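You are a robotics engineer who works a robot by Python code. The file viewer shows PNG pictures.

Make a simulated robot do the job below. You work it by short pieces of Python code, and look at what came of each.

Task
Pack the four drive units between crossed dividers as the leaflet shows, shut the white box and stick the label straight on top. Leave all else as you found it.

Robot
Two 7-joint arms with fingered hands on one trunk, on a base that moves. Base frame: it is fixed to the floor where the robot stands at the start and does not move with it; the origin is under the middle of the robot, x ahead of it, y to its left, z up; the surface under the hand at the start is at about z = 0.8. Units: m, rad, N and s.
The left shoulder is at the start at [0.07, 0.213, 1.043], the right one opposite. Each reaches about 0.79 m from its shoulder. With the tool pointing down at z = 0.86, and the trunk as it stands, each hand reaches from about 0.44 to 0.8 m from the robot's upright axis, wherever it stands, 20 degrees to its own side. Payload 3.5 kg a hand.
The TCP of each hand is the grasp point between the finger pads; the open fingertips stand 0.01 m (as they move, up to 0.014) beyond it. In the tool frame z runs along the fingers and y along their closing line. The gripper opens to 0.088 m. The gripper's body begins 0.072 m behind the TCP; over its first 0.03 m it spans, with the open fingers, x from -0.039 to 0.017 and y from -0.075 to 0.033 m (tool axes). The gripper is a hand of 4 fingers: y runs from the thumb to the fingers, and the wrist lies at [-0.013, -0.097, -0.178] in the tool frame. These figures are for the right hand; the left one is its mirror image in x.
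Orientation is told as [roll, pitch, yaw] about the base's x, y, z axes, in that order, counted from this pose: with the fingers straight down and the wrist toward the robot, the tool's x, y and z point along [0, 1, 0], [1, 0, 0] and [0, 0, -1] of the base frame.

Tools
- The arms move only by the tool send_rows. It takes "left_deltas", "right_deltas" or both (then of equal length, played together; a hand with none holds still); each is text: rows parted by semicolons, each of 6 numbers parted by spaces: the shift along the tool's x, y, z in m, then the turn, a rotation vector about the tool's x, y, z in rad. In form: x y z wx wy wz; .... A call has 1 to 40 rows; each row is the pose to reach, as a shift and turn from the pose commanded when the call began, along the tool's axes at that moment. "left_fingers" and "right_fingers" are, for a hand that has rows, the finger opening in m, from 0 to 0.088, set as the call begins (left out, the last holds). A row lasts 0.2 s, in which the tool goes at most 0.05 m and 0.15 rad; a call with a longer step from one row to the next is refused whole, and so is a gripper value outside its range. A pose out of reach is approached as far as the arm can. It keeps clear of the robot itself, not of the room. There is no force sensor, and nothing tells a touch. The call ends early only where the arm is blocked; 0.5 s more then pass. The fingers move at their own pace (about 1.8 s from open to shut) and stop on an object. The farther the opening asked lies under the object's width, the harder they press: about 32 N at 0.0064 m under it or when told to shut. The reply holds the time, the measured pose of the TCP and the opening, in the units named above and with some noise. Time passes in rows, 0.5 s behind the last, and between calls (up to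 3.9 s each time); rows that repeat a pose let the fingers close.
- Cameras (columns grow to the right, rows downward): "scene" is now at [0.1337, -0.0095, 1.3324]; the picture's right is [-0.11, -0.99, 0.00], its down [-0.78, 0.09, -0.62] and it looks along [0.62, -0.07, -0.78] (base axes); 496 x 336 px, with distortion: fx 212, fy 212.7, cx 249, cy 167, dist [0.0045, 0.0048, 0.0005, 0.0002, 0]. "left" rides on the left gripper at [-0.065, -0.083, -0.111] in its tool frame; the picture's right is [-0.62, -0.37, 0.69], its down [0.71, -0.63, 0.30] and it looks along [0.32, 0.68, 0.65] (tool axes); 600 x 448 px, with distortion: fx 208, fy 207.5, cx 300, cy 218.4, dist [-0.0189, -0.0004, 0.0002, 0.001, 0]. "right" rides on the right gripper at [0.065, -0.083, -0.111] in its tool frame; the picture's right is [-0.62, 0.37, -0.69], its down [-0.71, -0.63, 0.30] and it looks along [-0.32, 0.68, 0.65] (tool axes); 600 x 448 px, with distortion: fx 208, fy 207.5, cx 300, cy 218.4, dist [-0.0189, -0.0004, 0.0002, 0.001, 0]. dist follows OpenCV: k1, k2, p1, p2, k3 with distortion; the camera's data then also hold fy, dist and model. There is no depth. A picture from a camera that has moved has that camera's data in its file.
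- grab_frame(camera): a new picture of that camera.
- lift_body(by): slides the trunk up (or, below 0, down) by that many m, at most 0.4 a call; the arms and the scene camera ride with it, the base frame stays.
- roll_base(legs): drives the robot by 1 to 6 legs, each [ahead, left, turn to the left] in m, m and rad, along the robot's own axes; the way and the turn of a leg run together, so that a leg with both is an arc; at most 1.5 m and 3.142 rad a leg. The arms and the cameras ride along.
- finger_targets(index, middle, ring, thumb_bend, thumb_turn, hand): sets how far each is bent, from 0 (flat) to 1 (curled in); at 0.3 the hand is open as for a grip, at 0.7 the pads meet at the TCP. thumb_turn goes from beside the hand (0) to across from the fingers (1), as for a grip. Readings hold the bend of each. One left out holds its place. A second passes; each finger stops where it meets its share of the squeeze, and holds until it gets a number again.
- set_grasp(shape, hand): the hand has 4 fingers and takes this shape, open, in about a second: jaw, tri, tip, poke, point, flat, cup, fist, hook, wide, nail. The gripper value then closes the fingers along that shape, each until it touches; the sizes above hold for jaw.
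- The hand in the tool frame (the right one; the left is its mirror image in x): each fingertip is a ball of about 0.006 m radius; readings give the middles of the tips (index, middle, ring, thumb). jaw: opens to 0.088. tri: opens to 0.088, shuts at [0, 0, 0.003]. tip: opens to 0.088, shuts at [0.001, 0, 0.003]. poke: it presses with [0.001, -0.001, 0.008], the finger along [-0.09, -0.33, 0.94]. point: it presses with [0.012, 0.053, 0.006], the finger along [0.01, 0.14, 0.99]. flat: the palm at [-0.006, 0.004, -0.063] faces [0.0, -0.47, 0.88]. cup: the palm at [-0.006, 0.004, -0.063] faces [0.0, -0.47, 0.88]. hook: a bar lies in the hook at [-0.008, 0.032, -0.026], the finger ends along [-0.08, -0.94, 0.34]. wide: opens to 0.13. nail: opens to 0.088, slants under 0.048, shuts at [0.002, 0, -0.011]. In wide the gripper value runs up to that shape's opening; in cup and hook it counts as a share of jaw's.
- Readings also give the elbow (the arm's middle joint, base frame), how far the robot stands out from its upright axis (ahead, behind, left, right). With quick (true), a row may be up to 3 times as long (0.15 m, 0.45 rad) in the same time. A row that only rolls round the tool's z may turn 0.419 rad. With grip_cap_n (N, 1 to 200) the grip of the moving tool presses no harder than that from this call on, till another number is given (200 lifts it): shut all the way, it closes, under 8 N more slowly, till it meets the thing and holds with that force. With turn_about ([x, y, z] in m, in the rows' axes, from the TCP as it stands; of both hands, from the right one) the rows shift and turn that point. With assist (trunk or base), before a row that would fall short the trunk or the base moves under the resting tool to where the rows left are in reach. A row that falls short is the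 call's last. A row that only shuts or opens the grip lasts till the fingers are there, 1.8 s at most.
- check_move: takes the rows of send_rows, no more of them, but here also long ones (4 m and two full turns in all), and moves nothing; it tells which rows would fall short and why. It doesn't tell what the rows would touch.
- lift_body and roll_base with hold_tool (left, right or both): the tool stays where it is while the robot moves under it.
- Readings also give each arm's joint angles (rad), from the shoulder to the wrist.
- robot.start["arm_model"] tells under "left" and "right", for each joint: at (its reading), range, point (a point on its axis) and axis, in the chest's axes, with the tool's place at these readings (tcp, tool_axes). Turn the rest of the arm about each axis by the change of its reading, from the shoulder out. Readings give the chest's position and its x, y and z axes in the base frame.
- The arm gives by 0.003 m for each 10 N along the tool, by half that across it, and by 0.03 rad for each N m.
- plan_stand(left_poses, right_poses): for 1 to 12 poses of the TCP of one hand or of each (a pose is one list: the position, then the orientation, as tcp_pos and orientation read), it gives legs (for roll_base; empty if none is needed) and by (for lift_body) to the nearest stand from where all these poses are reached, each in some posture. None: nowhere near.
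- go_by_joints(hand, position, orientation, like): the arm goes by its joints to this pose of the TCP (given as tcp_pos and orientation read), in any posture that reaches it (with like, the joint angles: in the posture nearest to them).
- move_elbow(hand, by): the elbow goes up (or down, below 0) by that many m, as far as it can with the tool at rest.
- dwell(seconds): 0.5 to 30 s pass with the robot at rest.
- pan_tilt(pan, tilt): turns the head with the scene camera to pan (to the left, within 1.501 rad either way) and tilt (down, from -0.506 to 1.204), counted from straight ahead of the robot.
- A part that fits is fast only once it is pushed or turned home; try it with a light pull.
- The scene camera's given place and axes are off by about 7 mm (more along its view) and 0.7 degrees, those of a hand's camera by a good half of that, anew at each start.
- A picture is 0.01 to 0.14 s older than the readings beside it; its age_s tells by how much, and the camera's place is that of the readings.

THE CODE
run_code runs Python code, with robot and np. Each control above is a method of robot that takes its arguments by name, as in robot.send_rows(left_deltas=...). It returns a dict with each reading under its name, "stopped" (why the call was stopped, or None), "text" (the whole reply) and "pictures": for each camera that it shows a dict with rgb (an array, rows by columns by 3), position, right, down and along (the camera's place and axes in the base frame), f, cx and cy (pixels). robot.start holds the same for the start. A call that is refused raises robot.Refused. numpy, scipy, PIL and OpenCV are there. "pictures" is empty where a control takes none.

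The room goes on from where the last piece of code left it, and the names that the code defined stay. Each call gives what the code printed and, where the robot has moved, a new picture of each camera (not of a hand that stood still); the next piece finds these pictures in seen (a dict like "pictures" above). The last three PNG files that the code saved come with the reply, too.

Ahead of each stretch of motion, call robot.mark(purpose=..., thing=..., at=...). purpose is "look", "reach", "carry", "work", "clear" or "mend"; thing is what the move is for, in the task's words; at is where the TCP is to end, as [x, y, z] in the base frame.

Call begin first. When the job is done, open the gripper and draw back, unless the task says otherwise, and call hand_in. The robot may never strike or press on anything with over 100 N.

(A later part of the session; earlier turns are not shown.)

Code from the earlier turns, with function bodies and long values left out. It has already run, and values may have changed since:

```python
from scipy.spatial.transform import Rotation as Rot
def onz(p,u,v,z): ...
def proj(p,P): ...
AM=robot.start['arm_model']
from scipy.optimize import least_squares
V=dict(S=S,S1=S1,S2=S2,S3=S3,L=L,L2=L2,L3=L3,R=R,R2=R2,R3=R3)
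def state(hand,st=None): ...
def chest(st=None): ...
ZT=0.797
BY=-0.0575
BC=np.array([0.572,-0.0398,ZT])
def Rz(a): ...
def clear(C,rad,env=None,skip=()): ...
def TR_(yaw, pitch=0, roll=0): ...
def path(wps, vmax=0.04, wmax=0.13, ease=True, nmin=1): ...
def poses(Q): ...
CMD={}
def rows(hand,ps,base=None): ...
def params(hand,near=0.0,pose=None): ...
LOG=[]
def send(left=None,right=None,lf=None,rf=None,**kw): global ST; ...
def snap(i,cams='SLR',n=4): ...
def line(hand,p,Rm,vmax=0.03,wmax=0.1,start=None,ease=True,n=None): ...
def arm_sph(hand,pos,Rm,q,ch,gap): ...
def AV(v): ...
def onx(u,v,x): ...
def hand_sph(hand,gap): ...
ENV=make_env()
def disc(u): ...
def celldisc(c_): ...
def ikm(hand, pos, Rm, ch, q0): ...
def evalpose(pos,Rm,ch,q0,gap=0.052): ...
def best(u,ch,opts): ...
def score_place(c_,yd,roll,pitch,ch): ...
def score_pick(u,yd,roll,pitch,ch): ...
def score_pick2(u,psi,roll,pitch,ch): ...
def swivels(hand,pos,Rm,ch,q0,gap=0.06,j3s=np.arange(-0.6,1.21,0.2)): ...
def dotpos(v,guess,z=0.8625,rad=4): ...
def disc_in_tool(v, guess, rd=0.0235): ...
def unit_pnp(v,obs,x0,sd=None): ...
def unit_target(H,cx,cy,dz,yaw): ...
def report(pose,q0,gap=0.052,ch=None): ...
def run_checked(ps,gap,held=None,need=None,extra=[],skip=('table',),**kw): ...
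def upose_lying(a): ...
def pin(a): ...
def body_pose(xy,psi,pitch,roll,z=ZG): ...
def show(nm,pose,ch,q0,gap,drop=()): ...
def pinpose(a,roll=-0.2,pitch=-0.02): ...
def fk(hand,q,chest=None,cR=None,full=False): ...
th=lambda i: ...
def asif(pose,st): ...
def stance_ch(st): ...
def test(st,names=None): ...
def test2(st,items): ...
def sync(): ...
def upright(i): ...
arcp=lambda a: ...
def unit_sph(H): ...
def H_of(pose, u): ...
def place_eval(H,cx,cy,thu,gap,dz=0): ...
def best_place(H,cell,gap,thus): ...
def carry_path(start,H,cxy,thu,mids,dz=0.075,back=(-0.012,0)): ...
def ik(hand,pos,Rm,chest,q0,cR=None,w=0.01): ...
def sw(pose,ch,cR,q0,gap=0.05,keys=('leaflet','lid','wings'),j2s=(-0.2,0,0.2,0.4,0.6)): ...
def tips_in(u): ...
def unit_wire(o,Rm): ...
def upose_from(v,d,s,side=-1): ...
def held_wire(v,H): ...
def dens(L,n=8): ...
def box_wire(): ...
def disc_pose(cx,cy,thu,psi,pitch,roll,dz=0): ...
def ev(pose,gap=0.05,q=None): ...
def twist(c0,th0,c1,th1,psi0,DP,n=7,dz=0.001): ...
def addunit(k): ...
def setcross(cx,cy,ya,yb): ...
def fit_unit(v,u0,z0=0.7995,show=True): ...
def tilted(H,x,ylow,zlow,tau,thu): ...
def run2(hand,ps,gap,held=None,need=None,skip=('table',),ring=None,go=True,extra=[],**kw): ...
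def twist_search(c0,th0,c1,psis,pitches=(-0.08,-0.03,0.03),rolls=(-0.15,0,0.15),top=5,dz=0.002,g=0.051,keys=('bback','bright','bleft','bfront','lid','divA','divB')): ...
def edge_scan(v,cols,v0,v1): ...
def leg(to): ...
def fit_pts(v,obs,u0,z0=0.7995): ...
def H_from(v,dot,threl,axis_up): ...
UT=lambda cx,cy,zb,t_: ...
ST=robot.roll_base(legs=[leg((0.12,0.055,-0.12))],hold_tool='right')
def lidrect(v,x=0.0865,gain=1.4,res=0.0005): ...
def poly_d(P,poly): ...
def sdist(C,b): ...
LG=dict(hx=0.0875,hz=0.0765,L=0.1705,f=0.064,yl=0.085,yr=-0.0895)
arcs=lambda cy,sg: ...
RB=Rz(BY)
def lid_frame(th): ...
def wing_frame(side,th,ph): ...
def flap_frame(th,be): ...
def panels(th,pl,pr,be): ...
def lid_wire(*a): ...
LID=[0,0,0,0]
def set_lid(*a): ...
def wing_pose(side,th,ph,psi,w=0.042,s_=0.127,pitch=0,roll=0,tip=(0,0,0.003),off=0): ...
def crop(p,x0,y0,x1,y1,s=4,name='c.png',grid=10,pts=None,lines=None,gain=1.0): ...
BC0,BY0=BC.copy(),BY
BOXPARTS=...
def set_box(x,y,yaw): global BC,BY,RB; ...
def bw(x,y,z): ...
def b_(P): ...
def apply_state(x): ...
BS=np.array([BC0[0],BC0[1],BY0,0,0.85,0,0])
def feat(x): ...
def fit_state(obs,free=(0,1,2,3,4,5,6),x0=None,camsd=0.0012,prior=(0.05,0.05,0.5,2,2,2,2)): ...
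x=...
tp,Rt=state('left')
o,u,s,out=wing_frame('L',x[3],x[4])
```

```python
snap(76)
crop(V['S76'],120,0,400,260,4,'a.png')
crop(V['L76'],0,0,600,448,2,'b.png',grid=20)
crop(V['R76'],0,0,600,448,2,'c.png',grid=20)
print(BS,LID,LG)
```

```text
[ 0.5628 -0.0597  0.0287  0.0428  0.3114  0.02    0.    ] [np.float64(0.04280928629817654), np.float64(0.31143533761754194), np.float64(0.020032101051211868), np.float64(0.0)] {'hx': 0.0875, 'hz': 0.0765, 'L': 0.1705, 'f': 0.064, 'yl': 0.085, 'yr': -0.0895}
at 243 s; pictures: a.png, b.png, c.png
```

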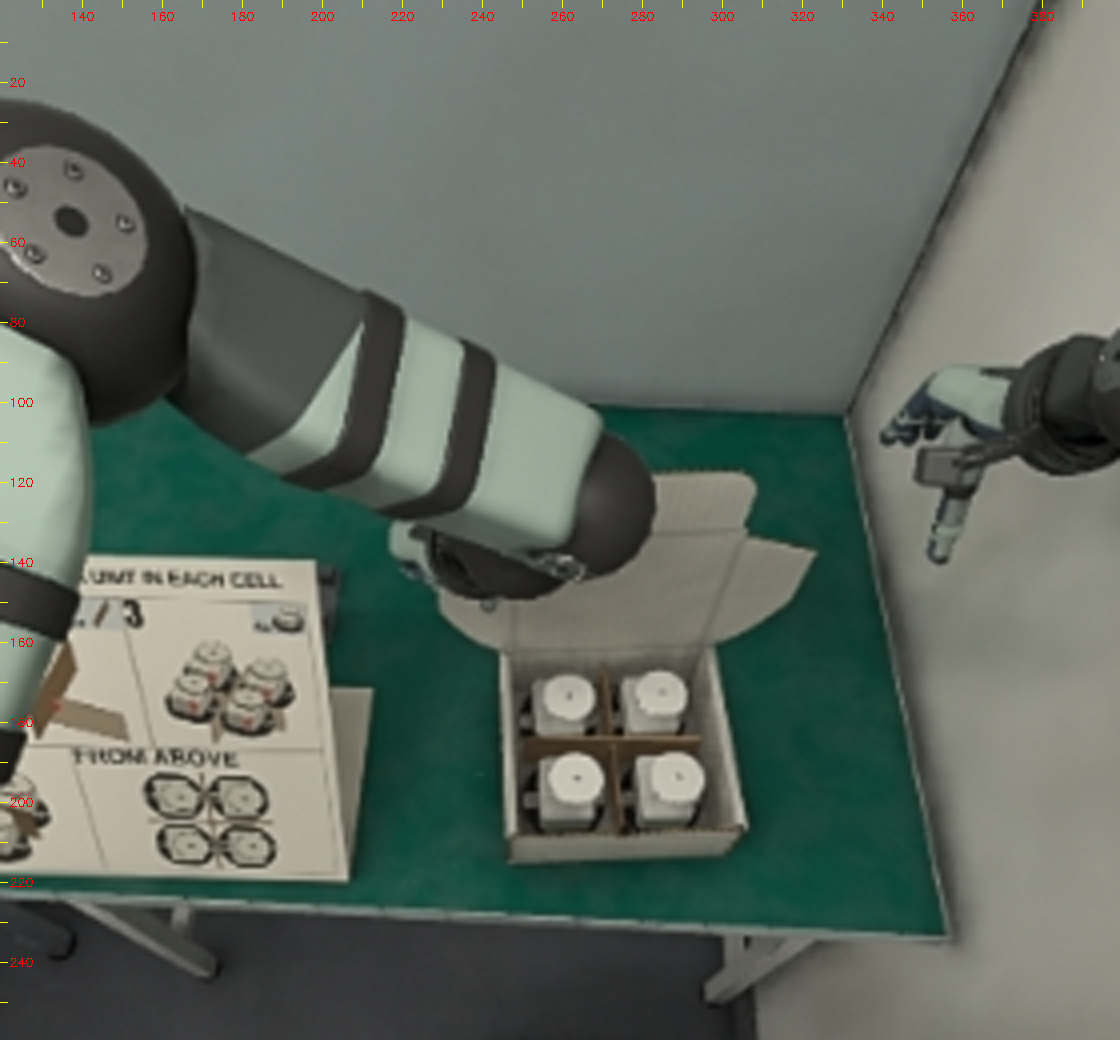

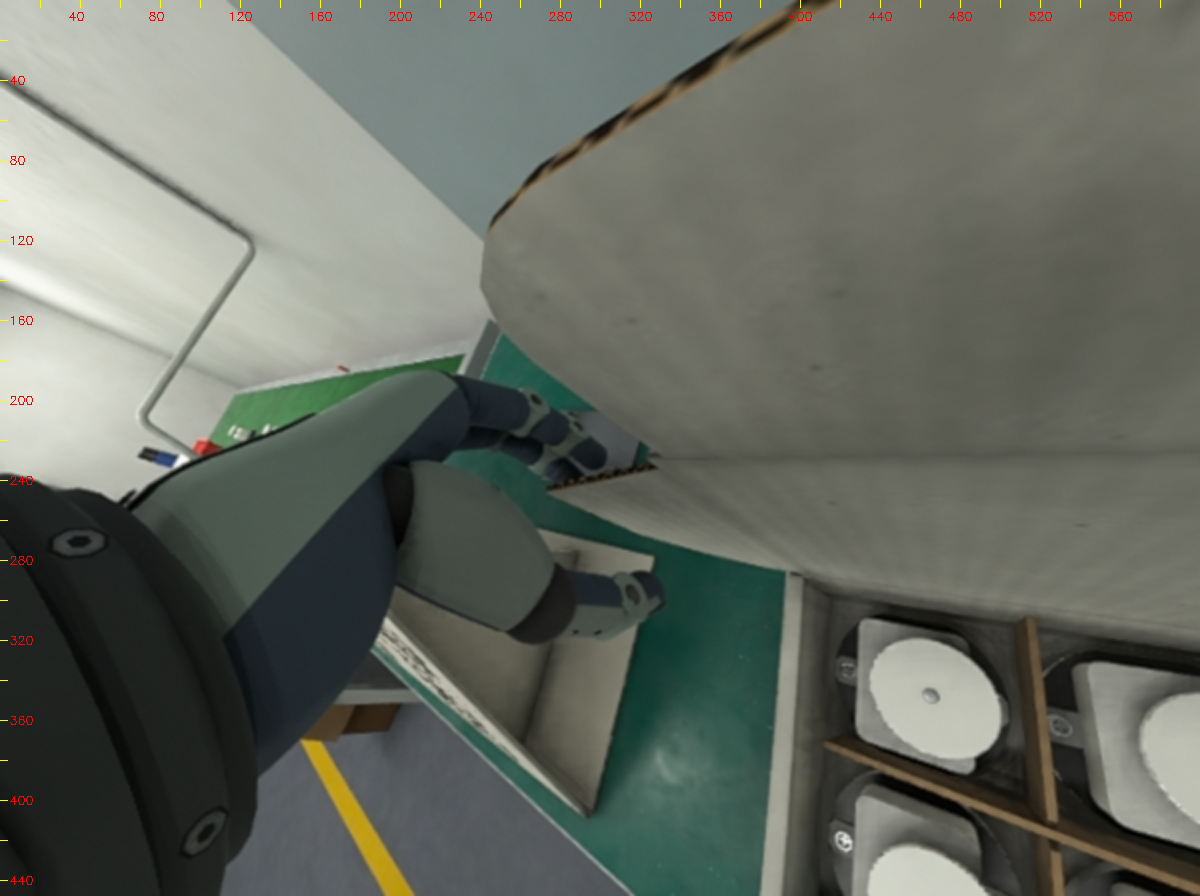

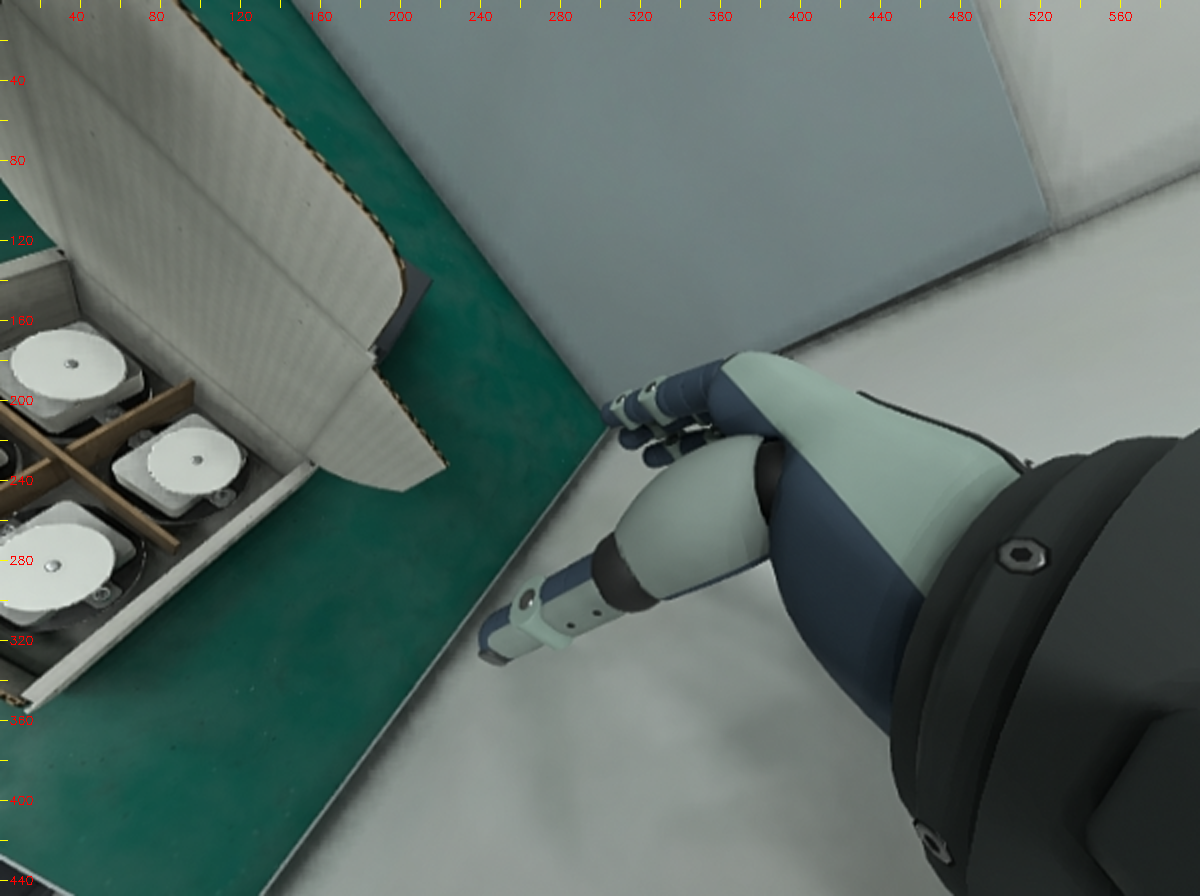

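```python
x=np.array(BS);x[3]=0.02;x[4]=0.1
apply_state(x)
W=lid_wire(*LID)+box_wire()
crop(AV('S76'),215,105,335,225,8,'a.png',lines=W)
crop(AV('L76'),220,100,540,420,3,'b.png',grid=20,lines=W)
crop(AV('R76'),0,60,300,380,3,'c.png',grid=20,lines=W)
F=feat(x)
for v in('S76','L76','R76'):
    print(v,{k:tuple(proj(AV(v),p)[0].round(1)) for k,p in F.items()})
```

```text
S76 {'RL': (np.float64(261.6), np.float64(173.6)), 'RR': (np.float64(284.7), np.float64(172.6)), 'FL': (np.float64(263.5), np.float64(194.0)), 'FR': (np.float64(288.7), np.float64(193.4)), 'cFL': (np.float64(245.9), np.float64(209.0)), 'cFR': (np.float64(306.4), np.float64(206.9)), 'cRL': (np.float64(244.4), np.float64(162.3)), 'cRR': (np.float64(298.1), np.float64(160.8)), 'tipL': (np.float64(228.0), np.float64(141.3)), 'lowL': (np.float64(229.5), np.float64(152.8)), 'rootL': (np.float64(248.1), np.float64(134.8)), 'corL': (np.float64(248.1), np.float64(133.3)), 'hinL': (np.float64(247.8), np.float64(162.0)), 'tipR': (np.float64(323.8), np.float64(137.5)), 'lowR': (np.float64(317.6), np.float64(149.1)), 'rootR': (np.float64(305.8), np.float64(133.3)), 'corR': (np.float64(306.4), np.float64(131.9)), 'hinR': (np.float64(294.9), np.float64(160.6)), 'ftL': (np.float64(258.3), np.float64(118.5)), 'ftR': (np.float64(302.6), np.float64(117.5)), 'fsL': (np.float64(250.0), np.float64(124.0)), 'fsR': (np.float64(308.5), np.float64(122.6)), 'f0L': (np.float64(249.8), np.float64(133.3)), 'f0R': (np.float64(304.9), np.float64(131.9))}
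L76 {'RL': (np.float64(464.5), np.float64(346.1)), 'RR': (np.float64(623.6), np.float64(384.0)), 'FL': (np.float64(467.0), np.float64(461.2)), 'FR': (np.float64(653.5), np.float64(548.3)), 'cFL': (np.float64(374.1), np.float64(494.9)), 'cFR': (np.float64(-1208.4), np.float64(-1349.3)), 'cRL': (np.float64(393.7), np.float64(281.8)), 'cRR': (np.float64(753.3), np.float64(327.6)), 'tipL': (np.float64(270.9), np.float64(246.5)), 'lowL': (np.float64(317.5), np.float64(266.7)), 'rootL': (np.float64(329.1), np.float64(227.1)), 'corL': (np.float64(321.8), np.float64(221.7)), 'hinL': (np.float64(405.5), np.float64(283.6)), 'tipR': (np.float64(1315.6), np.float64(244.5)), 'lowR': (np.float64(-125972.4), np.float64(-15414.0)), 'rootR': (np.float64(382253.1), np.float64(-5785.5)), 'corR': (np.float64(26653.4), np.float64(-701.0)), 'hinR': (np.float64(722.9), np.float64(324.8)), 'ftL': (np.float64(262.0), np.float64(77.4)), 'ftR': (np.float64(-97.7), np.float64(352.7)), 'fsL': (np.float64(266.0), np.float64(170.2)), 'fsR': (np.float64(-188.7), np.float64(308.7)), 'f0L': (np.float64(331.0), np.float64(221.4)), 'f0R': (np.float64(86098.3), np.float64(-2756.7))}
R76 {'RL': (np.float64(32.6), np.float64(180.6)), 'RR': (np.float64(96.3), np.float64(228.8)), 'FL': (np.float64(-60.3), np.float64(223.8)), 'FR': (np.float64(24.6), np.float64(281.5)), 'cFL': (np.float64(-202.3), np.float64(209.7)), 'cFR': (np.float64(12.4), np.float64(357.2)), 'cRL': (np.float64(28.6), np.float64(122.4)), 'cRR': (np.float64(159.0), np.float64(233.3)), 'tipL': (np.float64(-72.0), np.float64(-43.7)), 'lowL': (np.float64(-43.8), np.float64(31.0)), 'rootL': (np.float64(1.2), np.float64(0.3)), 'corL': (np.float64(-1.1), np.float64(-9.2)), 'hinL': (np.float64(37.2), np.float64(129.6)), 'tipR': (np.float64(222.8), np.float64(233.8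)), 'lowR': (np.float64(201.7), np.float64(245.7)), 'rootR': (np.float64(185.2), np.float64(182.1)), 'corR': (np.float64(187.5), np.float64(179.0)), 'hinR': (np.float64(152.1), np.float64(227.3)), 'ftL': (np.float64(17.0), np.float64(-79.5)), 'ftR': (np.float64(186.4), np.float64(109.2)), 'fsL': (np.float64(-8.6), np.float64(-70.8)), 'fsR': (np.float64(199.8), np.float64(151.9)), 'f0L': (np.float64(5.2), np.float64(-2.8)), 'f0R': (np.float64(183.7), np.float64(175.2))}
at 243 s; pictures: a.png, b.png, c.png
```

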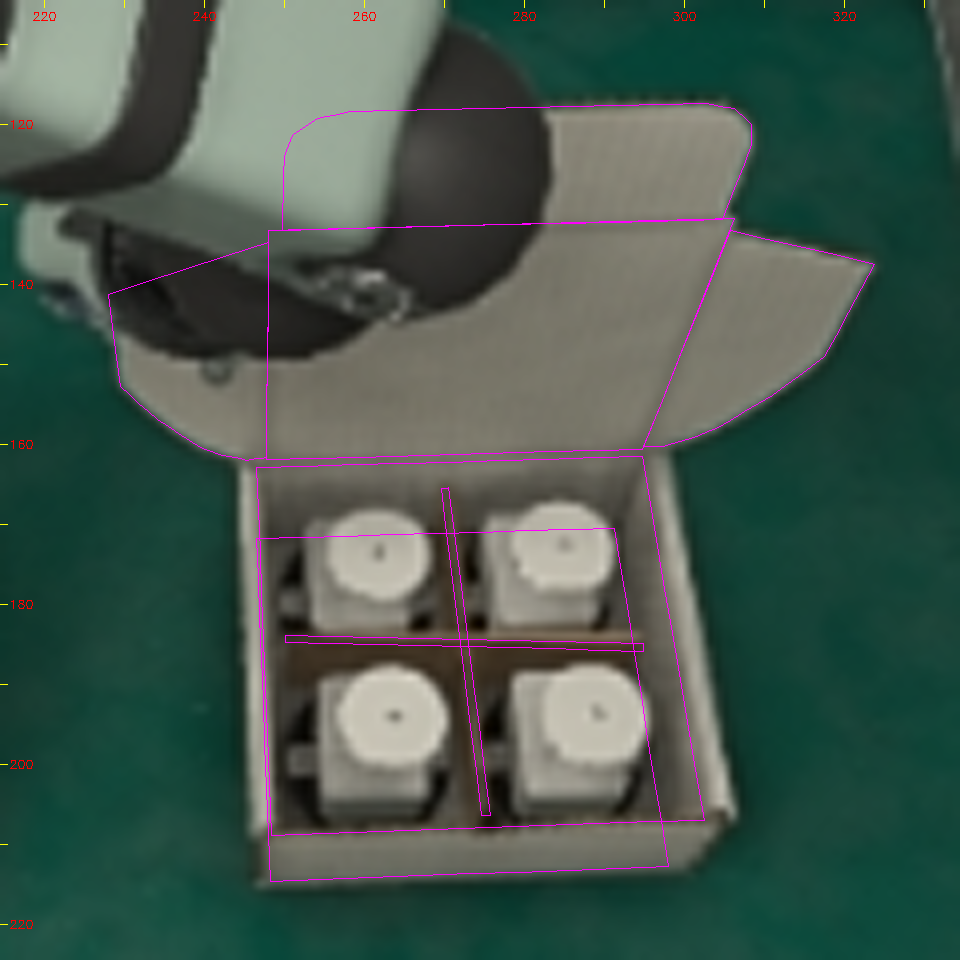

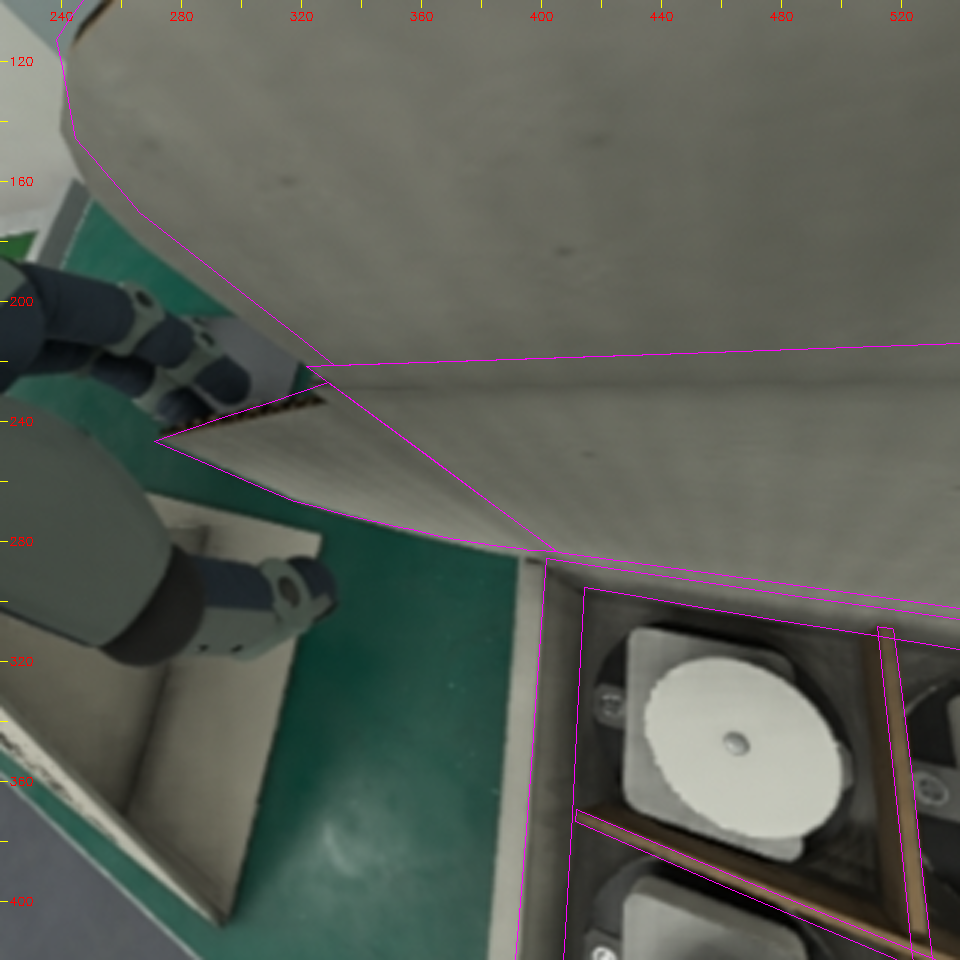

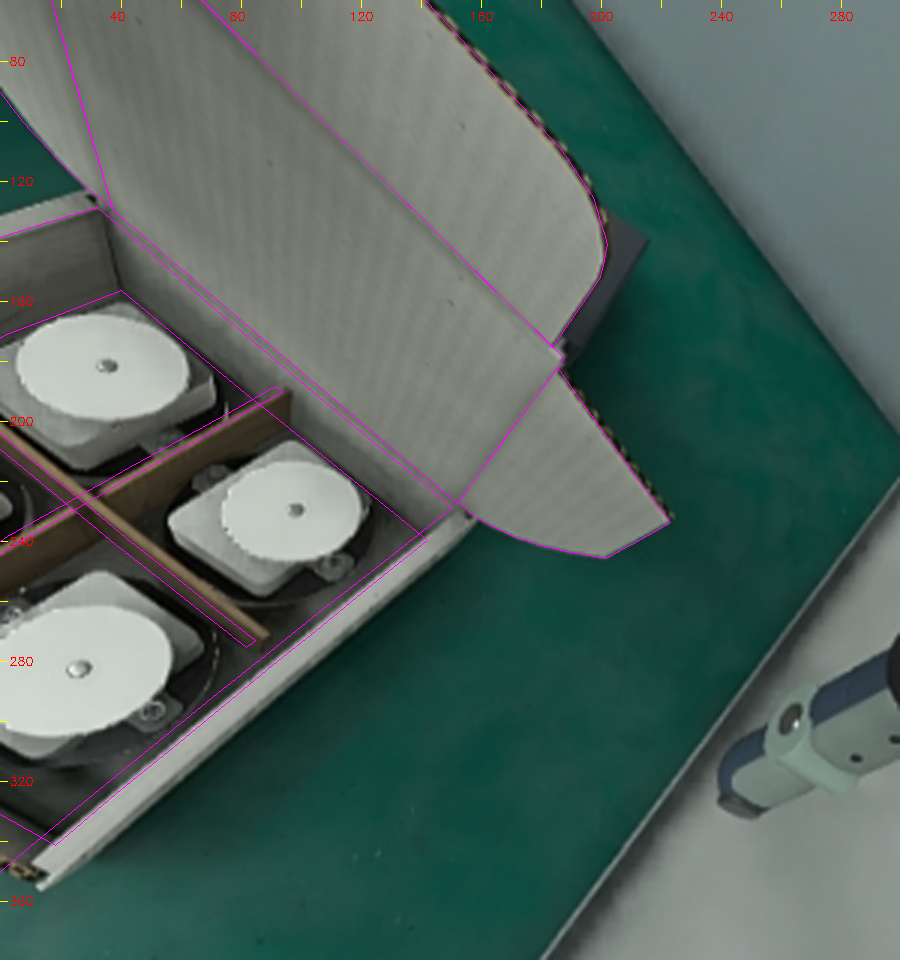

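```python
def flap_pose(th,be,p,w=0.045,y0=-0.002,yaw=0,roll=0,tip=(0,0,0.003),off=0):
    o,y,u,out=flap_frame(th,be);Rm=RB@TR_(0,-p,0)@Rot.from_rotvec([0,0,-yaw]).as_matrix()@Rot.from_rotvec([0,roll,0]).as_matrix()
    return o+y*y0+u*w+out*off-Rm@np.array(tip),Rm
ch0,cR0=chest()
print(flap_pose(0.02,0,0), TR_(0,-0.5,0)@[-0.013,-0.097,-0.178])
for dz in(0,-0.06,-0.12,-0.2):
    print('dz',dz);q=np.array(ST['right_joint angles'])
    for be,p in[(0,0),(0.25,0.4),(0.7,0.8),(1.2,1.0),(1.7,1.2),(1.7,1.4)]:
        ps=flap_pose(0.02,be,p);ch=ch0+[0,0,dz]
        for _ in range(2): q,e1,e2=ik('right',*ps,ch,q)
        print('  ',be,p,ps[0].round(3),q.round(2),'%.3f %.3f'%(e1,e2),fk('right',q,ch,full=True)[2][3].round(3))
```

```text
(array([ 0.646 , -0.0593,  1.092 ]), array([[-0.0287,  0.9996,  0.    ],
       [ 0.9996,  0.0287,  0.    ],
       [ 0.    ,  0.    , -1.    ]])) [-0.1705 -0.013   0.1097]
dz 0
   0 0 [ 0.646 -0.059  1.092] [ 2.54 -0.15  0.39  1.89  0.25  0.01  0.16] 0.000 0.000 [ 0.364 -0.138  1.488]
   0.25 0.4 [ 0.634 -0.06   1.09 ] [ 2.51 -0.2   0.48  2.18  0.49  0.68  0.4 ] 0.000 0.000 [ 0.368 -0.12   1.481]
   0.7 0.8 [ 0.615 -0.06   1.08 ] [ 2.18 -0.4   0.52  2.22  1.47  1.08  1.32] 0.011 0.093 [ 0.417 -0.069  1.397]
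   1.2 1.0 [ 0.602 -0.061  1.061] [ 2.11 -0.4   0.45  2.17  1.47  1.18  1.33] 0.032 0.280 [ 0.425 -0.072  1.381]
   1.7 1.2 [ 0.6   -0.061  1.038] [ 1.99 -0.4   0.36  2.03  1.47  1.29  1.31] 0.053 0.438 [ 0.439 -0.075  1.349]
   1.7 1.4 [ 0.599 -0.061  1.038] [ 1.83 -0.19  0.25  2.01 -0.    2.01 -0.23] 0.031 0.232 [ 0.463 -0.141  1.311]
dz -0.06
   0 0 [ 0.646 -0.059  1.092] [ 2.68 -0.12  0.41  1.87  0.24 -0.16  0.14] 0.000 0.000 [ 0.33  -0.142  1.454]
   0.25 0.4 [ 0.634 -0.06   1.09 ] [ 2.7  -0.14  0.5   2.19  0.42  0.51  0.33] 0.000 0.000 [ 0.323 -0.132  1.457]
   0.7 0.8 [ 0.615 -0.06   1.08 ] [ 2.38 -0.4   0.6   2.33  1.47  1.    1.36] 0.003 0.031 [ 0.385 -0.064  1.38 ]
   1.2 1.0 [ 0.602 -0.061  1.061] [ 2.34 -0.4   0.55  2.3   1.47  1.08  1.36] 0.025 0.225 [ 0.393 -0.066  1.371]
   1.7 1.2 [ 0.6   -0.061  1.038] [ 2.24 -0.4   0.46  2.21  1.47  1.19  1.34] 0.046 0.400 [ 0.41  -0.07   1.349]
   1.7 1.4 [ 0.599 -0.061  1.038] [ 2.2  -0.4   0.41  2.14  1.47  1.27  1.33] 0.064 0.543 [ 0.416 -0.072  1.34 ]
dz -0.12
   0 0 [ 0.646 -0.059  1.092] [ 2.79 -0.1   0.41  1.8   0.23 -0.33  0.12] 0.000 0.000 [ 0.302 -0.146  1.41 ]
   0.25 0.4 [ 0.634 -0.06   1.09 ] [ 2.86 -0.08  0.51  2.16  0.38  0.31  0.25] 0.000 0.000 [ 0.28  -0.147  1.42 ]
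   0.7 0.8 [ 0.615 -0.06   1.08 ] [ 2.69 -0.35  0.63  2.39  1.1   0.92  1.07] 0.000 0.000 [ 0.322 -0.07   1.379]
   1.2 1.0 [ 0.602 -0.061  1.061] [ 2.53 -0.4   0.63  2.39  1.47  1.    1.4 ] 0.016 0.146 [ 0.356 -0.06   1.349]
   1.7 1.2 [ 0.6   -0.061  1.038] [ 2.46 -0.4   0.55  2.33  1.47  1.09  1.38] 0.037 0.332 [ 0.372 -0.064  1.335]
   1.7 1.4 [ 0.599 -0.061  1.038] [ 2.43 -0.4   0.5   2.28  1.47  1.16  1.37] 0.055 0.481 [ 0.377 -0.065  1.331]
dz -0.2
   0 0 [ 0.646 -0.059  1.092] [ 2.89 -0.08  0.41  1.65  0.23 -0.58  0.08] 0.000 0.000 [ 0.274 -0.147  1.342]
   0.25 0.4 [ 0.634 -0.06   1.09 ] [2.95 0.1  0.64 2.05 0.52 0.07 0.11] 0.000 0.000 [ 0.249 -0.194  1.35 ]
   0.7 0.8 [ 0.615 -0.06   1.08 ] [ 2.92 -0.02  0.71  2.36  0.82  0.72  0.54] 0.000 0.000 [ 0.261 -0.157  1.347]
   1.2 1.0 [ 0.602 -0.061  1.061] [ 2.75 -0.4   0.69  2.46  1.47  0.92  1.44] 0.002 0.015 [ 0.307 -0.054  1.301]
   1.7 1.2 [ 0.6   -0.061  1.038] [ 2.7  -0.4   0.64  2.42  1.47  0.99  1.42] 0.023 0.209 [ 0.319 -0.056  1.295]
   1.7 1.4 [ 0.599 -0.061  1.038] [ 2.69 -0.4   0.6   2.38  1.47  1.05  1.41] 0.041 0.361 [ 0.321 -0.057  1.294]
at 243 s; pictures: none, as the robot has not moved
```

```python
def swv(hand,pose,ch,q0,j2s=(-0.1,0.1,0.3)):
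    rg=np.array(AM[hand]['range']);out=[]
    for j2 in j2s:
        def f(q):
            t,T_=fk(hand,q,ch);return np.r_[(t-pose[0])*5,Rot.from_matrix(T_@pose[1].T).as_rotvec(),(q[1]-j2)*0.3]
        s=least_squares(f,np.clip(q0,rg[:,0]+1e-3,rg[:,1]-1e-3),bounds=(rg[:,0],rg[:,1]));q=s.x
        print('     ',q.round(2),'%.4f'%np.abs(s.fun[:6]).max(),fk(hand,q,ch,full=True)[2][3].round(3))
for y0 in(-0.04,):
  for roll in(-0.4,-0.2,0,0.2):
    print('y0',y0,'roll',roll)
    for be,p in[(0,0),(0.5,0.6),(1.2,0.7),(1.75,0.7)]:
        ps=flap_pose(0.02,be,p,y0=y0,roll=roll);print('  ',be,p)
        swv('right',ps,ch0,np.array([2.5,0,0.3,2.1,0.2,0.6,0.1]),(-0.1,0.15))
```

```text
y0 -0.04 roll -0.4
   0 0
      [ 2.37 -0.1   0.7   1.8   0.91  0.03 -0.1 ] 0.0000 [ 0.394 -0.148  1.459]
      [ 2.04  0.15  1.18  1.71  1.42  0.3  -0.31] 0.0000 [ 0.437 -0.219  1.388]
   0.5 0.6
      [ 2.21 -0.29  0.7   2.13  1.47  0.69  0.82] 0.0345 [ 0.417 -0.095  1.413]
      [ 2.19 -0.19  0.75  2.13  1.47  0.73  0.71] 0.0609 [ 0.423 -0.124  1.415]
   1.2 0.7
      [ 2.18 -0.4   0.61  2.17  1.47  0.71  1.02] 0.1198 [ 0.415 -0.067  1.398]
      [ 2.18 -0.4   0.61  2.17  1.47  0.71  1.02] 0.1198 [ 0.415 -0.067  1.398]
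   1.75 0.7
      [ 2.1  -0.4   0.57  2.12  1.47  0.74  1.01] 0.1417 [ 0.425 -0.069  1.379]
      [ 2.1  -0.4   0.57  2.12  1.47  0.74  1.01] 0.1417 [ 0.425 -0.069  1.379]
y0 -0.04 roll -0.2
   0 0
      [ 2.5  -0.1   0.49  1.88  0.52  0.01  0.01] 0.0000 [ 0.372 -0.151  1.483]
      [ 2.3   0.15  0.82  1.84  0.91  0.12 -0.17] 0.0000 [ 0.4   -0.22   1.447]
   0.5 0.6
      [ 2.17 -0.13  0.72  2.21  1.47  0.92  0.85] 0.0070 [ 0.428 -0.144  1.411]
      [2.12 0.04 0.83 2.21 1.47 0.97 0.66] 0.0309 [ 0.434 -0.19   1.402]
   1.2 0.7
      [ 2.16 -0.35  0.55  2.25  1.47  0.93  1.17] 0.0861 [ 0.422 -0.082  1.396]
      [ 2.12 -0.13  0.66  2.24  1.47  1.03  0.92] 0.1135 [ 0.436 -0.146  1.397]
   1.75 0.7
      [ 2.09 -0.39  0.49  2.2   1.47  0.94  1.21] 0.1012 [ 0.429 -0.074  1.374]
      [ 1.92  0.15  0.37  2.25 -0.73  1.73 -1.27] 0.0000 [ 0.451 -0.236  1.341]
y0 -0.04 roll 0
   0 0
      [ 2.55 -0.1   0.29  1.92  0.16  0.03  0.08] 0.0000 [ 0.362 -0.155  1.492]
      [ 2.43  0.15  0.57  1.91  0.5   0.07 -0.08] 0.0000 [ 0.377 -0.223  1.472]
   0.5 0.6
      [ 2.33 -0.1   0.5   2.29  0.87  1.09  0.61] 0.0000 [ 0.405 -0.154  1.447]
      [2.21 0.15 0.69 2.28 1.01 1.14 0.41] 0.0000 [ 0.418 -0.225  1.422]
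   1.2 0.7
      [ 2.13 -0.1   0.02  2.33 -1.04  1.52 -1.01] 0.0000 [ 0.437 -0.171  1.396]
      [ 2.14  0.15  0.27  2.34 -0.46  1.49 -0.79] 0.0000 [ 0.428 -0.236  1.399]
   1.75 0.7
      [ 2.08 -0.1   0.07  2.29 -0.78  1.55 -0.8 ] 0.0000 [ 0.443 -0.17   1.383]
      [ 2.06  0.15  0.35  2.3  -0.15  1.53 -0.53] 0.0000 [ 0.438 -0.235  1.38 ]
y0 -0.04 roll 0.2
   0 0
      [ 2.54 -0.1   0.1   1.94 -0.18  0.06  0.13] 0.0000 [ 0.364 -0.161  1.49 ]
      [ 2.48  0.15  0.35  1.94  0.14  0.06 -0.02] 0.0000 [ 0.368 -0.228  1.48 ]
   0.5 0.6
      [ 2.36 -0.1  -0.03  2.29 -0.66  1.13 -0.43] 0.0000 [ 0.402 -0.168  1.452]
      [ 2.31  0.15  0.12  2.3  -0.57  1.1  -0.64] 0.0000 [ 0.4   -0.238  1.442]
   1.2 0.7
      [ 2.12 -0.1   0.4   2.32  1.09  1.51  0.97] 0.0000 [ 0.438 -0.16   1.394]
      [1.97 0.13 0.62 2.3  1.47 1.56 1.  ] 0.0078 [ 0.449 -0.222  1.358]
   1.75 0.7
      [ 2.06 -0.1   0.35  2.28  0.93  1.55  0.82] 0.0000 [ 0.446 -0.162  1.377]
      [1.88 0.14 0.61 2.25 1.47 1.61 0.97] 0.0035 [ 0.455 -0.226  1.333]
at 243 s; pictures: none, as the robot has not moved
```

```python
def wpose(side,th,ph,psi,rho,w=0.048,s_=0.125,pitch=0,tip=(0,0,0.003),off=0):
    sg=1 if side=='L' else -1;tip=np.array(tip,float)*[-sg,1,1]
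    return wing_pose(side,th,ph,sg*psi,w,s_,pitch,-sg*rho,tip,off)
IDX=lambda gap:(0.0069,gap/2+0.006,0.0025)
def keyposes():
    K={'right':[],'left':[]}
    for be,p in[(0,0),(0.5,0.6),(1.2,0.75),(1.75,0.75)]: K['right'].append(flap_pose(0.02,be,p,y0=-0.04,roll=0.08))
    for side,h in(('L','left'),('R','right')):
        K[h]+=[wpose(side,0.02,0.05,0.25,0.25),wpose(side,0.02,0.5,0.55,0.25),wpose(side,0.02,0.8,0.55,0.25),
               wpose(side,0.02,1.66,0.2,0.35,w=0.042,tip=IDX(0.03),off=0.0075),wpose(side,1.05,1.66,0.2,0.35,w=0.042,tip=IDX(0.03),off=0.0075)]
    return K
def bestq(hand,pose,ch,j2s=(-0.2,-0.1,0,0.1,0.2,0.3)):
    rg=np.array(AM[hand]['range']);best=None
    for j2 in j2s:
        def f(q):
            t,T_=fk(hand,q,ch);return np.r_[(t-pose[0])*5,Rot.from_matrix(T_@pose[1].T).as_rotvec(),(q[1]-j2)*0.3]
        s=least_squares(f,[2.4,j2,0.3,2.0,0.2,0.3,0.1],bounds=(rg[:,0],rg[:,1]));q=s.x
        m=np.minimum(q-rg[:,0],rg[:,1]-q);m[3]+=0.1;m=min(m.min(),1.45-abs(q[5]))-10*np.abs(s.fun[:6]).max();e=fk(hand,q,ch,full=True)[2][3]
        if hand=='right' and e[1]<-0.28: m-=1
        if best is None or m>best[0]: best=(m,q,e)
    return best
K=keyposes()
for dx,dz in[(0,0),(0,-0.08),(0,-0.15),(-0.06,-0.08),(-0.06,-0.15),(-0.1,-0.12)]:
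    ch=ch0+[dx,0,dz];print(dx,dz,{h:[round(float(bestq(h,p,ch,(-0.15,0.0,0.15))[0]),2) for p in K[h]] for h in K})
```

```text
0 0 {'right': [0.51, 0.3, -0.08, -0.13, 0.55, 0.55, 0.53, 0.45, 0.37], 'left': [0.55, 0.33, 0.25, 0.41, 0.08]}
0 -0.08 {'right': [0.31, 0.25, 0.11, 0.05, 0.46, 0.42, 0.41, 0.37, 0.18], 'left': [0.55, 0.4, 0.36, 0.39, 0.1]}
0 -0.15 {'right': [0.19, 0.08, 0.13, 0.13, 0.28, 0.23, 0.21, 0.18, -0.05], 'left': [0.36, 0.36, 0.37, 0.36, 0.14]}
-0.06 -0.08 {'right': [0.5, 0.43, 0.3, 0.24, 0.55, 0.55, 0.54, 0.48, 0.39], 'left': [0.55, 0.4, 0.4, 0.55, 0.4]}
-0.06 -0.15 {'right': [0.41, 0.23, 0.31, 0.35, 0.44, 0.39, 0.37, 0.29, 0.3], 'left': [0.49, 0.4, 0.4, 0.44, 0.32]}
-0.1 -0.12 {'right': [0.55, 0.41, 0.48, 0.44, 0.55, 0.55, 0.54, 0.47, 0.48], 'left': [0.55, 0.4, 0.4, 0.55, 0.49]}
at 243 s; pictures: none, as the robot has not moved
```

```python
for dx,dy,dz in[(-0.12,0,0),(-0.16,0,0),(-0.12,0,-0.06),(-0.1,0,-0.1),(-0.1,-0.02,-0.1)]:
    ch=ch0+[dx,dy,dz];print(dx,dy,dz)
    for h in K:
        B=[bestq(h,p,ch,(-0.15,0.0,0.15)) for p in K[h]];print('  ',h,[round(float(b[0]),2) for b in B],'q4',[round(float(b[1][3]),2) for b in B])
        if h=='left':
            for j2 in(0.0,0.2):
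                B=[bestq(h,p,ch,(j2,)) for p in K[h]]
                print('     j2',j2,[(round(float(b[0]),2),clear(*arm_sph(h,*p,b[1],ch,0.02),{'l':ENV['leaflet']})['l']) for b,p in zip(B,K[h])])
```

```text
-0.12 0 0
   right [0.55, 0.55, 0.32, 0.29, 0.55, 0.55, 0.55, 0.55, 0.55] q4 [1.27, 1.83, 1.89, 1.85, 1.31, 1.46, 1.52, 1.66, 1.85]
   left [0.55, 0.4, 0.4, 0.55, 0.55] q4 [1.45, 1.45, 1.47, 1.71, 1.85]
     j2 0.0 [(0.4, (0.036, 34)), (0.4, (0.038, 33)), (0.4, (0.047, 33)), (0.4, (0.069, 33)), (0.4, (0.08, 33))]
     j2 0.2 [(0.6, (0.036, 34)), (0.22, (0.038, 33)), (0.13, (0.047, 33)), (0.6, (0.069, 33)), (0.6, (0.08, 33))]
-0.16 0 0
   right [0.41, 0.55, 0.44, 0.42, 0.55, 0.55, 0.55, 0.55, 0.55] q4 [0.73, 1.64, 1.72, 1.68, 1.02, 1.2, 1.28, 1.45, 1.68]
   left [0.55, 0.4, 0.4, 0.55, 0.55] q4 [1.2, 1.2, 1.24, 1.52, 1.71]
     j2 0.0 [(0.4, (0.036, 34)), (0.4, (0.038, 33)), (0.4, (0.047, 33)), (0.4, (0.069, 33)), (0.4, (0.08, 33))]
     j2 0.2 [(0.6, (0.036, 34)), (0.19, (0.038, 33)), (0.11, (0.047, 33)), (0.6, (0.069, 33)), (0.6, (0.08, 33))]
-0.12 0 -0.06
   right [0.55, 0.55, 0.41, 0.36, 0.55, 0.55, 0.55, 0.55, 0.55] q4 [1.22, 1.86, 1.97, 1.95, 1.35, 1.5, 1.57, 1.71, 1.97]
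   left [0.55, 0.4, 0.4, 0.55, 0.55] q4 [1.5, 1.5, 1.52, 1.76, 1.97]
     j2 0.0 [(0.4, (0.036, 34)), (0.4, (0.038, 33)), (0.4, (0.047, 33)), (0.4, (0.069, 33)), (0.4, (0.08, 33))]
     j2 0.2 [(0.6, (0.036, 34)), (0.15, (0.038, 33)), (0.06, (0.047, 33)), (0.6, (0.069, 33)), (0.54, (0.08, 33))]
-0.1 0 -0.1
   right [0.55, 0.46, 0.45, 0.39, 0.55, 0.55, 0.55, 0.51, 0.51] q4 [1.32, 1.96, 2.08, 2.08, 1.48, 1.62, 1.68, 1.81, 2.11]
   left [0.55, 0.4, 0.4, 0.55, 0.49] q4 [1.61, 1.61, 1.63, 1.86, 2.09]
     j2 0.0 [(0.4, (0.036, 34)), (0.4, (0.038, 33)), (0.4, (0.047, 33)), (0.4, (0.069, 33)), (0.4, (0.08, 33))]
     j2 0.2 [(0.6, (0.036, 34)), (0.13, (0.038, 33)), (0.03, (0.047, 33)), (0.6, (0.069, 33)), (0.41, (0.08, 33))]
-0.1 -0.02 -0.1
   right [0.55, 0.49, 0.44, 0.39, 0.55, 0.55, 0.55, 0.52, 0.5] q4 [1.28, 1.94, 2.07, 2.06, 1.49, 1.61, 1.67, 1.82, 2.12]
   left [0.55, 0.4, 0.4, 0.55, 0.47] q4 [1.65, 1.67, 1.7, 1.91, 2.15]
     j2 0.0 [(0.4, (0.036, 34)), (0.4, (0.038, 33)), (0.4, (0.047, 33)), (0.4, (0.069, 33)), (0.4, (0.08, 33))]
     j2 0.2 [(0.6, (0.036, 34)), (0.29, (0.038, 33)), (0.22, (0.047, 33)), (0.6, (0.069, 33)), (0.47, (0.08, 33))]
at 243 s; pictures: none, as the robot has not moved
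```

```python
def simb(L,R,gl,gr,ch=None,ql=None,qr=None,states=None,skip=('table',),every=0):
    ch=chest()[0] if ch is None else ch;ql=np.array(ST['left_joint angles']) if ql is None else ql;qr=np.array(ST['right_joint angles']) if qr is None else qr
    n=max(len(L),len(R));L=list(L)+[L[-1]]*(n-len(L));R=list(R)+[R[-1]]*(n-len(R));W={'left':{},'right':{}};hh=(9,);keep=list(LID);mg={'left':9,'right':9};ey=9
    G=lambda g,i:g[min(i,len(g)-1)] if hasattr(g,'__len__') else g
    for i in range(n):
        if states is not None: set_lid(*states[min(i,len(states)-1)])
        S={}
        for h,ps,q,g in(('left',L[i],ql,G(gl,i)),('right',R[i],qr,G(gr,i))):
            q,e1,e2=ik(h,*ps,ch,q);C,rad=arm_sph(h,*ps,q,ch,g);S[h]=(C,rad);rg=np.array(AM[h]['range'])
            mg[h]=min(mg[h],np.minimum(q-rg[:,0],rg[:,1]-q).min()-10*e1)
            if h=='left': ql=q
            else: qr=q;ey=min(ey,fk(h,q,ch,full=True)[2][3][1])
            for k,b in ENV.items():
                if k in skip: continue
                d=sdist(C,b)-rad;j=int(d.argmin())
                if k not in W[h] or d[j]<W[h][k][0]: W[h][k]=(round(float(d[j]),4),j,i)
        D=np.linalg.norm(S['left'][0][:,None]-S['right'][0][None],axis=2)-S['left'][1][:,None]-S['right'][1][None]
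        if D.min()<hh[0]: hh=(round(float(D.min()),3),tuple(int(a) for a in np.unravel_index(D.argmin(),D.shape)),i)
        if every and (i%every==0 or i==n-1): print(i,ql.round(2),qr.round(2))
    set_lid(*keep)
    for h in W: print(h,dict(sorted(W[h].items(),key=lambda kv:kv[1][0])[:5]),'margin %.2f'%mg[h])
    print('hands',hh,'elbow y %.3f'%ey,ql.round(2),qr.round(2));return ql,qr
def chk(L=None,R=None):
    a={}
    if L is not None and R is not None:
        n=max(len(L),len(R));L=list(L)+[L[-1]]*(n-len(L));R=list(R)+[R[-1]]*(n-len(R))
    if L is not None: a['left_deltas']=rows('left',L)
    if R is not None: a['right_deltas']=rows('right',R)
    t=robot.check_move(**a)['text'];print(t[:400]);return t
Lw=wpose('L',0.02,0.1,0.25,0.27)
Lp=line('left',*Lw,vmax=0.02,wmax=0.09)
Y0=-0.04
Rg=flap_pose(0.02,0,0.15,y0=Y0,roll=0.08)
Ra=(Rg[0]+[-0.004,0,0.042],Rg[1])
pr=params('right');pa=params('right',pose=Ra);print(pr,pa)
Rp=poses(path([pr,(pr+pa)/2+[0,0,0.012,0,0,0],pa],vmax=0.025))
print(len(Lp),len(Rp))
ql,qr=simb(Lp,Rp,0.045,0.06);chk(Lp,Rp)
chb=ch0+[-0.12,0,0]
ql,qr=simb([Lw]*3,[Ra]*3,0.045,0.045,chb,ql,qr)
FB=[(0,0.15),(0.1,0.3),(0.25,0.45),(0.45,0.58),(0.7,0.68),(0.95,0.73),(1.2,0.75)]
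Rf=[flap_pose(0.02,b,p,y0=Y0,roll=0.08) for b,p in FB]
ql,qr=simb([Lw],Rf,0.045,0.003,chb,ql,qr,states=[(0.02,0.1,0.02,b) for b,p in FB],every=1)
```

```text
[ 0.6189 -0.2361  1.1193  0.0265  0.0012  0.0018] [ 0.6426 -0.0976  1.1339  0.0287 -0.15    0.08  ]
8 8
left {'wingL': (0.0059, 7, 0), 'flap': (0.0288, 45, 0), 'lid': (0.0306, 21, 0), 'leaflet': (0.0335, 34, 7), 'bleft': (0.1232, 21, 0)} margin 0.19
right {'flap': (0.0341, 0, 5), 'wall': (0.0629, 58, 0), 'lid': (0.0849, 21, 7), 'wingR': (0.0976, 7, 4), 'wingL': (0.1521, 21, 7)} margin 0.26
hands (0.093, (46, 45), 7) elbow y -0.245 [2.1  0.2  0.74 2.   0.85 0.48 0.6 ] [ 2.66 -0.    0.3   2.06  0.13  0.18  0.07]
every row is in reach
left fingertips at the last pose, as now bent (base frame): [[0.668, 0.076, 1.001], [0.665, 0.091, 0.997], [0.624, 0.106, 1.041], [0.611, 0.067, 1.0]]
right fingertips at the last pose, as now bent (base frame): [[0.691, -0.091, 1.14], [0.693, -0.105, 1.138], [0.693, -0.119, 1.14], [0.594, -0.099, 1.126]]
left {'wingL': (0.0193, 7, 0), 'leaflet': (0.0335, 34, 0), 'lid': (0.0448, 21, 0), 'flap': (0.0567, 30, 2), 'bleft': (0.1246, 21, 2)} margin 0.56
right {'flap': (0.0292, 7, 0), 'lid': (0.0831, 21, 2), 'wingR': (0.1017, 21, 2), 'wall': (0.1192, 66, 0), 'wingL': (0.1509, 0, 2)} margin 0.35
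hands (0.093, (46, 45), 0) elbow y -0.175 [1.98 0.16 0.67 1.48 0.64 0.21 0.25] [ 2.36 -0.05  0.27  1.49  0.11 -0.08 -0.01]
0 [1.98 0.16 0.67 1.48 0.64 0.21 0.25] [ 2.27 -0.05  0.27  1.47  0.11 -0.   -0.02]
1 [1.98 0.16 0.67 1.48 0.64 0.21 0.25] [ 2.29 -0.04  0.27  1.61  0.1   0.26 -0.03]
2 [1.98 0.16 0.67 1.48 0.64 0.21 0.25] [ 2.28 -0.03  0.26  1.73  0.08  0.53 -0.04]
3 [1.98 0.16 0.67 1.48 0.64 0.21 0.25] [ 2.26 -0.03  0.25  1.81  0.06  0.78 -0.06]
4 [1.98 0.16 0.67 1.48 0.64 0.21 0.25] [ 2.21 -0.04  0.23  1.87  0.02  0.97 -0.08]
5 [1.98 0.16 0.67 1.48 0.64 0.21 0.25] [ 2.18 -0.06  0.21  1.89 -0.01  1.08 -0.09]
6 [1.98 0.16 0.67 1.48 0.64 0.21 0.25] [ 2.14 -0.07  0.2   1.9  -0.03  1.15 -0.1 ]
left {'wingL': (0.0193, 7, 0), 'leaflet': (0.0335, 34, 0), 'flap': (0.0429, 45, 4), 'lid': (0.0448, 21, 0), 'bleft': (0.1246, 21, 6)} margin 0.56
right {'flap': (-0.002, 22, 6), 'lid': (0.0342, 7, 6), 'wingR': (0.0539, 7, 6), 'wall': (0.1192, 66, 0), 'wingL': (0.1221, 0, 6)} margin 0.33
hands (0.055, (46, 45), 1) elbow y -0.181 [1.98 0.16 0.67 1.48 0.64 0.21 0.25] [ 2.14 -0.07  0.2   1.9  -0.03  1.15 -0.1 ]
at 243 s; pictures: scene
```

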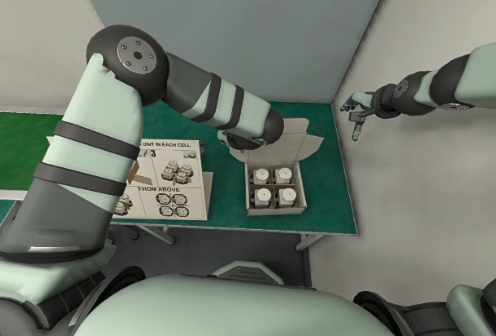

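```python
robot.mark(purpose='reach',thing='front flap of the white box lid',at=[float(v) for v in Ra[0]])
ST=robot.set_grasp(shape='tri',hand='right');LOG.append(ST)
r=send(left=Lp,right=Rp,rf=0.045)
print(r['right_fingertips'],r['left_fingertips'])
```

```text
t 246.6 stopped None chest [0.1259, 0.0478, 1.2666]
left [0.6389, 0.0762, 1.0017] [-0.268, 0.003, 0.283] gap 0.0451 q [2.084, 0.202, 0.764, 2.005, 0.869, 0.482, 0.602] elbow [0.4793, 0.2645, 1.3945]
right [0.6446, -0.0992, 1.1343] [0.079, -0.147, 0.026] gap 0.0443 q [2.672, -0.021, 0.281, 2.059, 0.105, 0.18, 0.075] elbow [0.3274, -0.1724, 1.5164]
 err left [-0.      0.0001  0.0004] [0.001 0.003 0.004]
 err right [ 0.002  -0.0016  0.0004] [-0.001  0.003 -0.003]
[[0.0071, 0.0282, 0.0028], [-0.0074, 0.0282, 0.0039], [-0.0213, -0.007, -0.0454], [-0.0008, -0.0286, 0.0019]] [[-0.0069, 0.0284, 0.0024], [0.008, 0.0295, 0.0033], [0.0205, -0.006, -0.0467], [0.0008, -0.0278, 0.0012]]
at 247 s; pictures: scene, right, left
```

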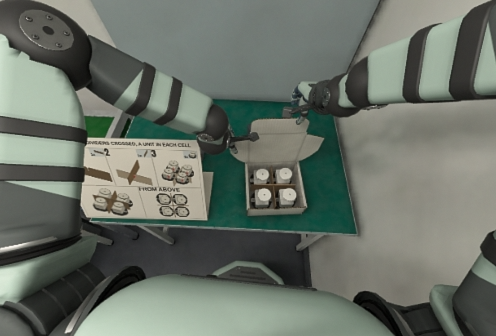

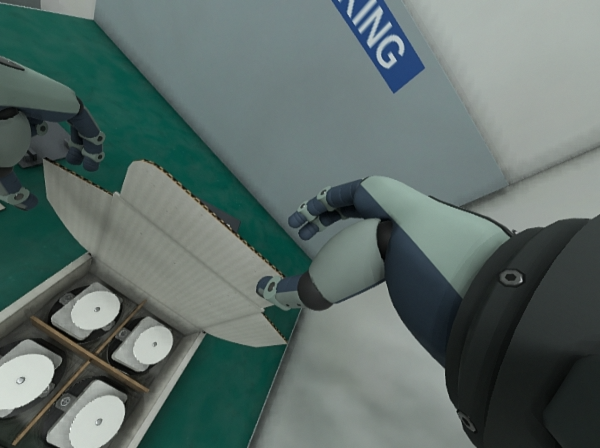

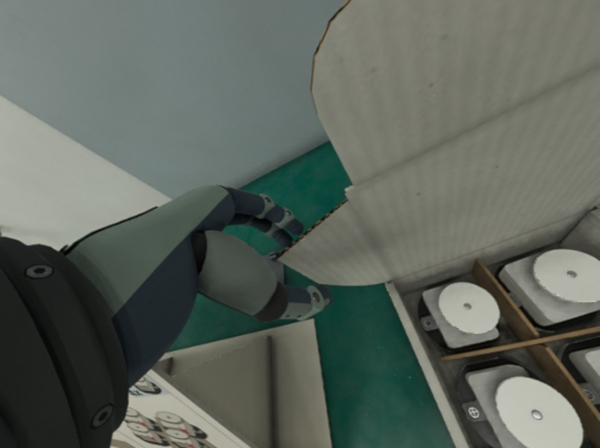

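```python
snap(77)
W=lid_wire(*LID)+box_wire()
crop(AV('S77'),215,105,335,225,8,'a.png',lines=W)
crop(AV('L77'),260,0,600,448,2,'b.png',grid=20,lines=W)
crop(AV('R77'),0,130,320,448,3,'c.png',grid=20,lines=W)
F=feat(BS)
for v in('S77','L77','R77'):
    print(v,{k:tuple(float(a) for a in proj(AV(v),p)[0].round(1)) for k,p in F.items()})
```

```text
S77 {'RL': (261.8, 173.6), 'RR': (284.9, 172.6), 'FL': (263.7, 194.0), 'FR': (288.9, 193.4), 'cFL': (246.2, 209.0), 'cFR': (306.6, 206.9), 'cRL': (244.6, 162.4), 'cRR': (298.2, 160.9), 'tipL': (228.3, 141.3), 'lowL': (229.8, 152.8), 'rootL': (248.4, 134.8), 'corL': (248.4, 133.4), 'hinL': (248.0, 162.0), 'tipR': (324.1, 137.6), 'lowR': (317.8, 149.2), 'rootR': (306.0, 133.4), 'corR': (306.6, 132.0), 'hinR': (295.1, 160.7), 'ftL': (258.6, 118.6), 'ftR': (302.9, 117.6), 'fsL': (250.4, 124.1), 'fsR': (308.8, 122.7), 'f0L': (250.1, 133.4), 'f0R': (305.1, 132.0)}
L77 {'RL': (465.3, 304.8), 'RR': (569.4, 271.9), 'FL': (534.5, 412.7), 'FR': (687.0, 384.6), 'cFL': (490.3, 533.7), 'cFR': (650.3, 361.0), 'cRL': (382.6, 280.0), 'cRR': (597.5, 202.2), 'tipL': (275.2, 260.8), 'lowL': (316.6, 283.7), 'rootL': (344.8, 195.1), 'corL': (340.2, 187.6), 'hinL': (393.2, 276.0), 'tipR': (687.5, 54.6), 'lowR': (756.8, 98.3), 'rootR': (762.1, -11.7), 'corR': (761.5, -24.7), 'hinR': (583.0, 207.3), 'ftL': (349.0, -9.1), 'ftR': (-8998.4, 8993.1), 'fsL': (311.9, 112.9), 'fsR': (-1064.7, 1242.4), 'f0L': (349.3, 182.9), 'f0R': (759.7, -24.3)}
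R77 {'RL': (95.3, 309.2), 'RR': (153.5, 344.2), 'FL': (18.0, 380.8), 'FR': (97.9, 422.0), 'cFL': (-133.0, 408.9), 'cFR': (97.3, 513.0), 'cRL': (88.1, 250.7), 'cRR': (207.2, 333.4), 'tipL': (37.2, 157.6), 'lowL': (42.3, 197.1), 'rootL': (113.3, 193.9), 'corL': (114.5, 189.6), 'hinL': (96.5, 256.4), 'tipR': (288.2, 344.6), 'lowR': (257.8, 347.9), 'rootR': (261.8, 311.7), 'corR': (265.6, 310.6), 'hinR': (201.2, 329.1), 'ftL': (163.8, 169.2), 'ftR': (287.7, 279.2), 'fsL': (129.2, 164.0), 'fsR': (288.7, 300.0), 'f0L': (119.8, 193.9), 'f0R': (262.5, 308.1)}
at 247 s; pictures: a.png, b.png, c.png
```

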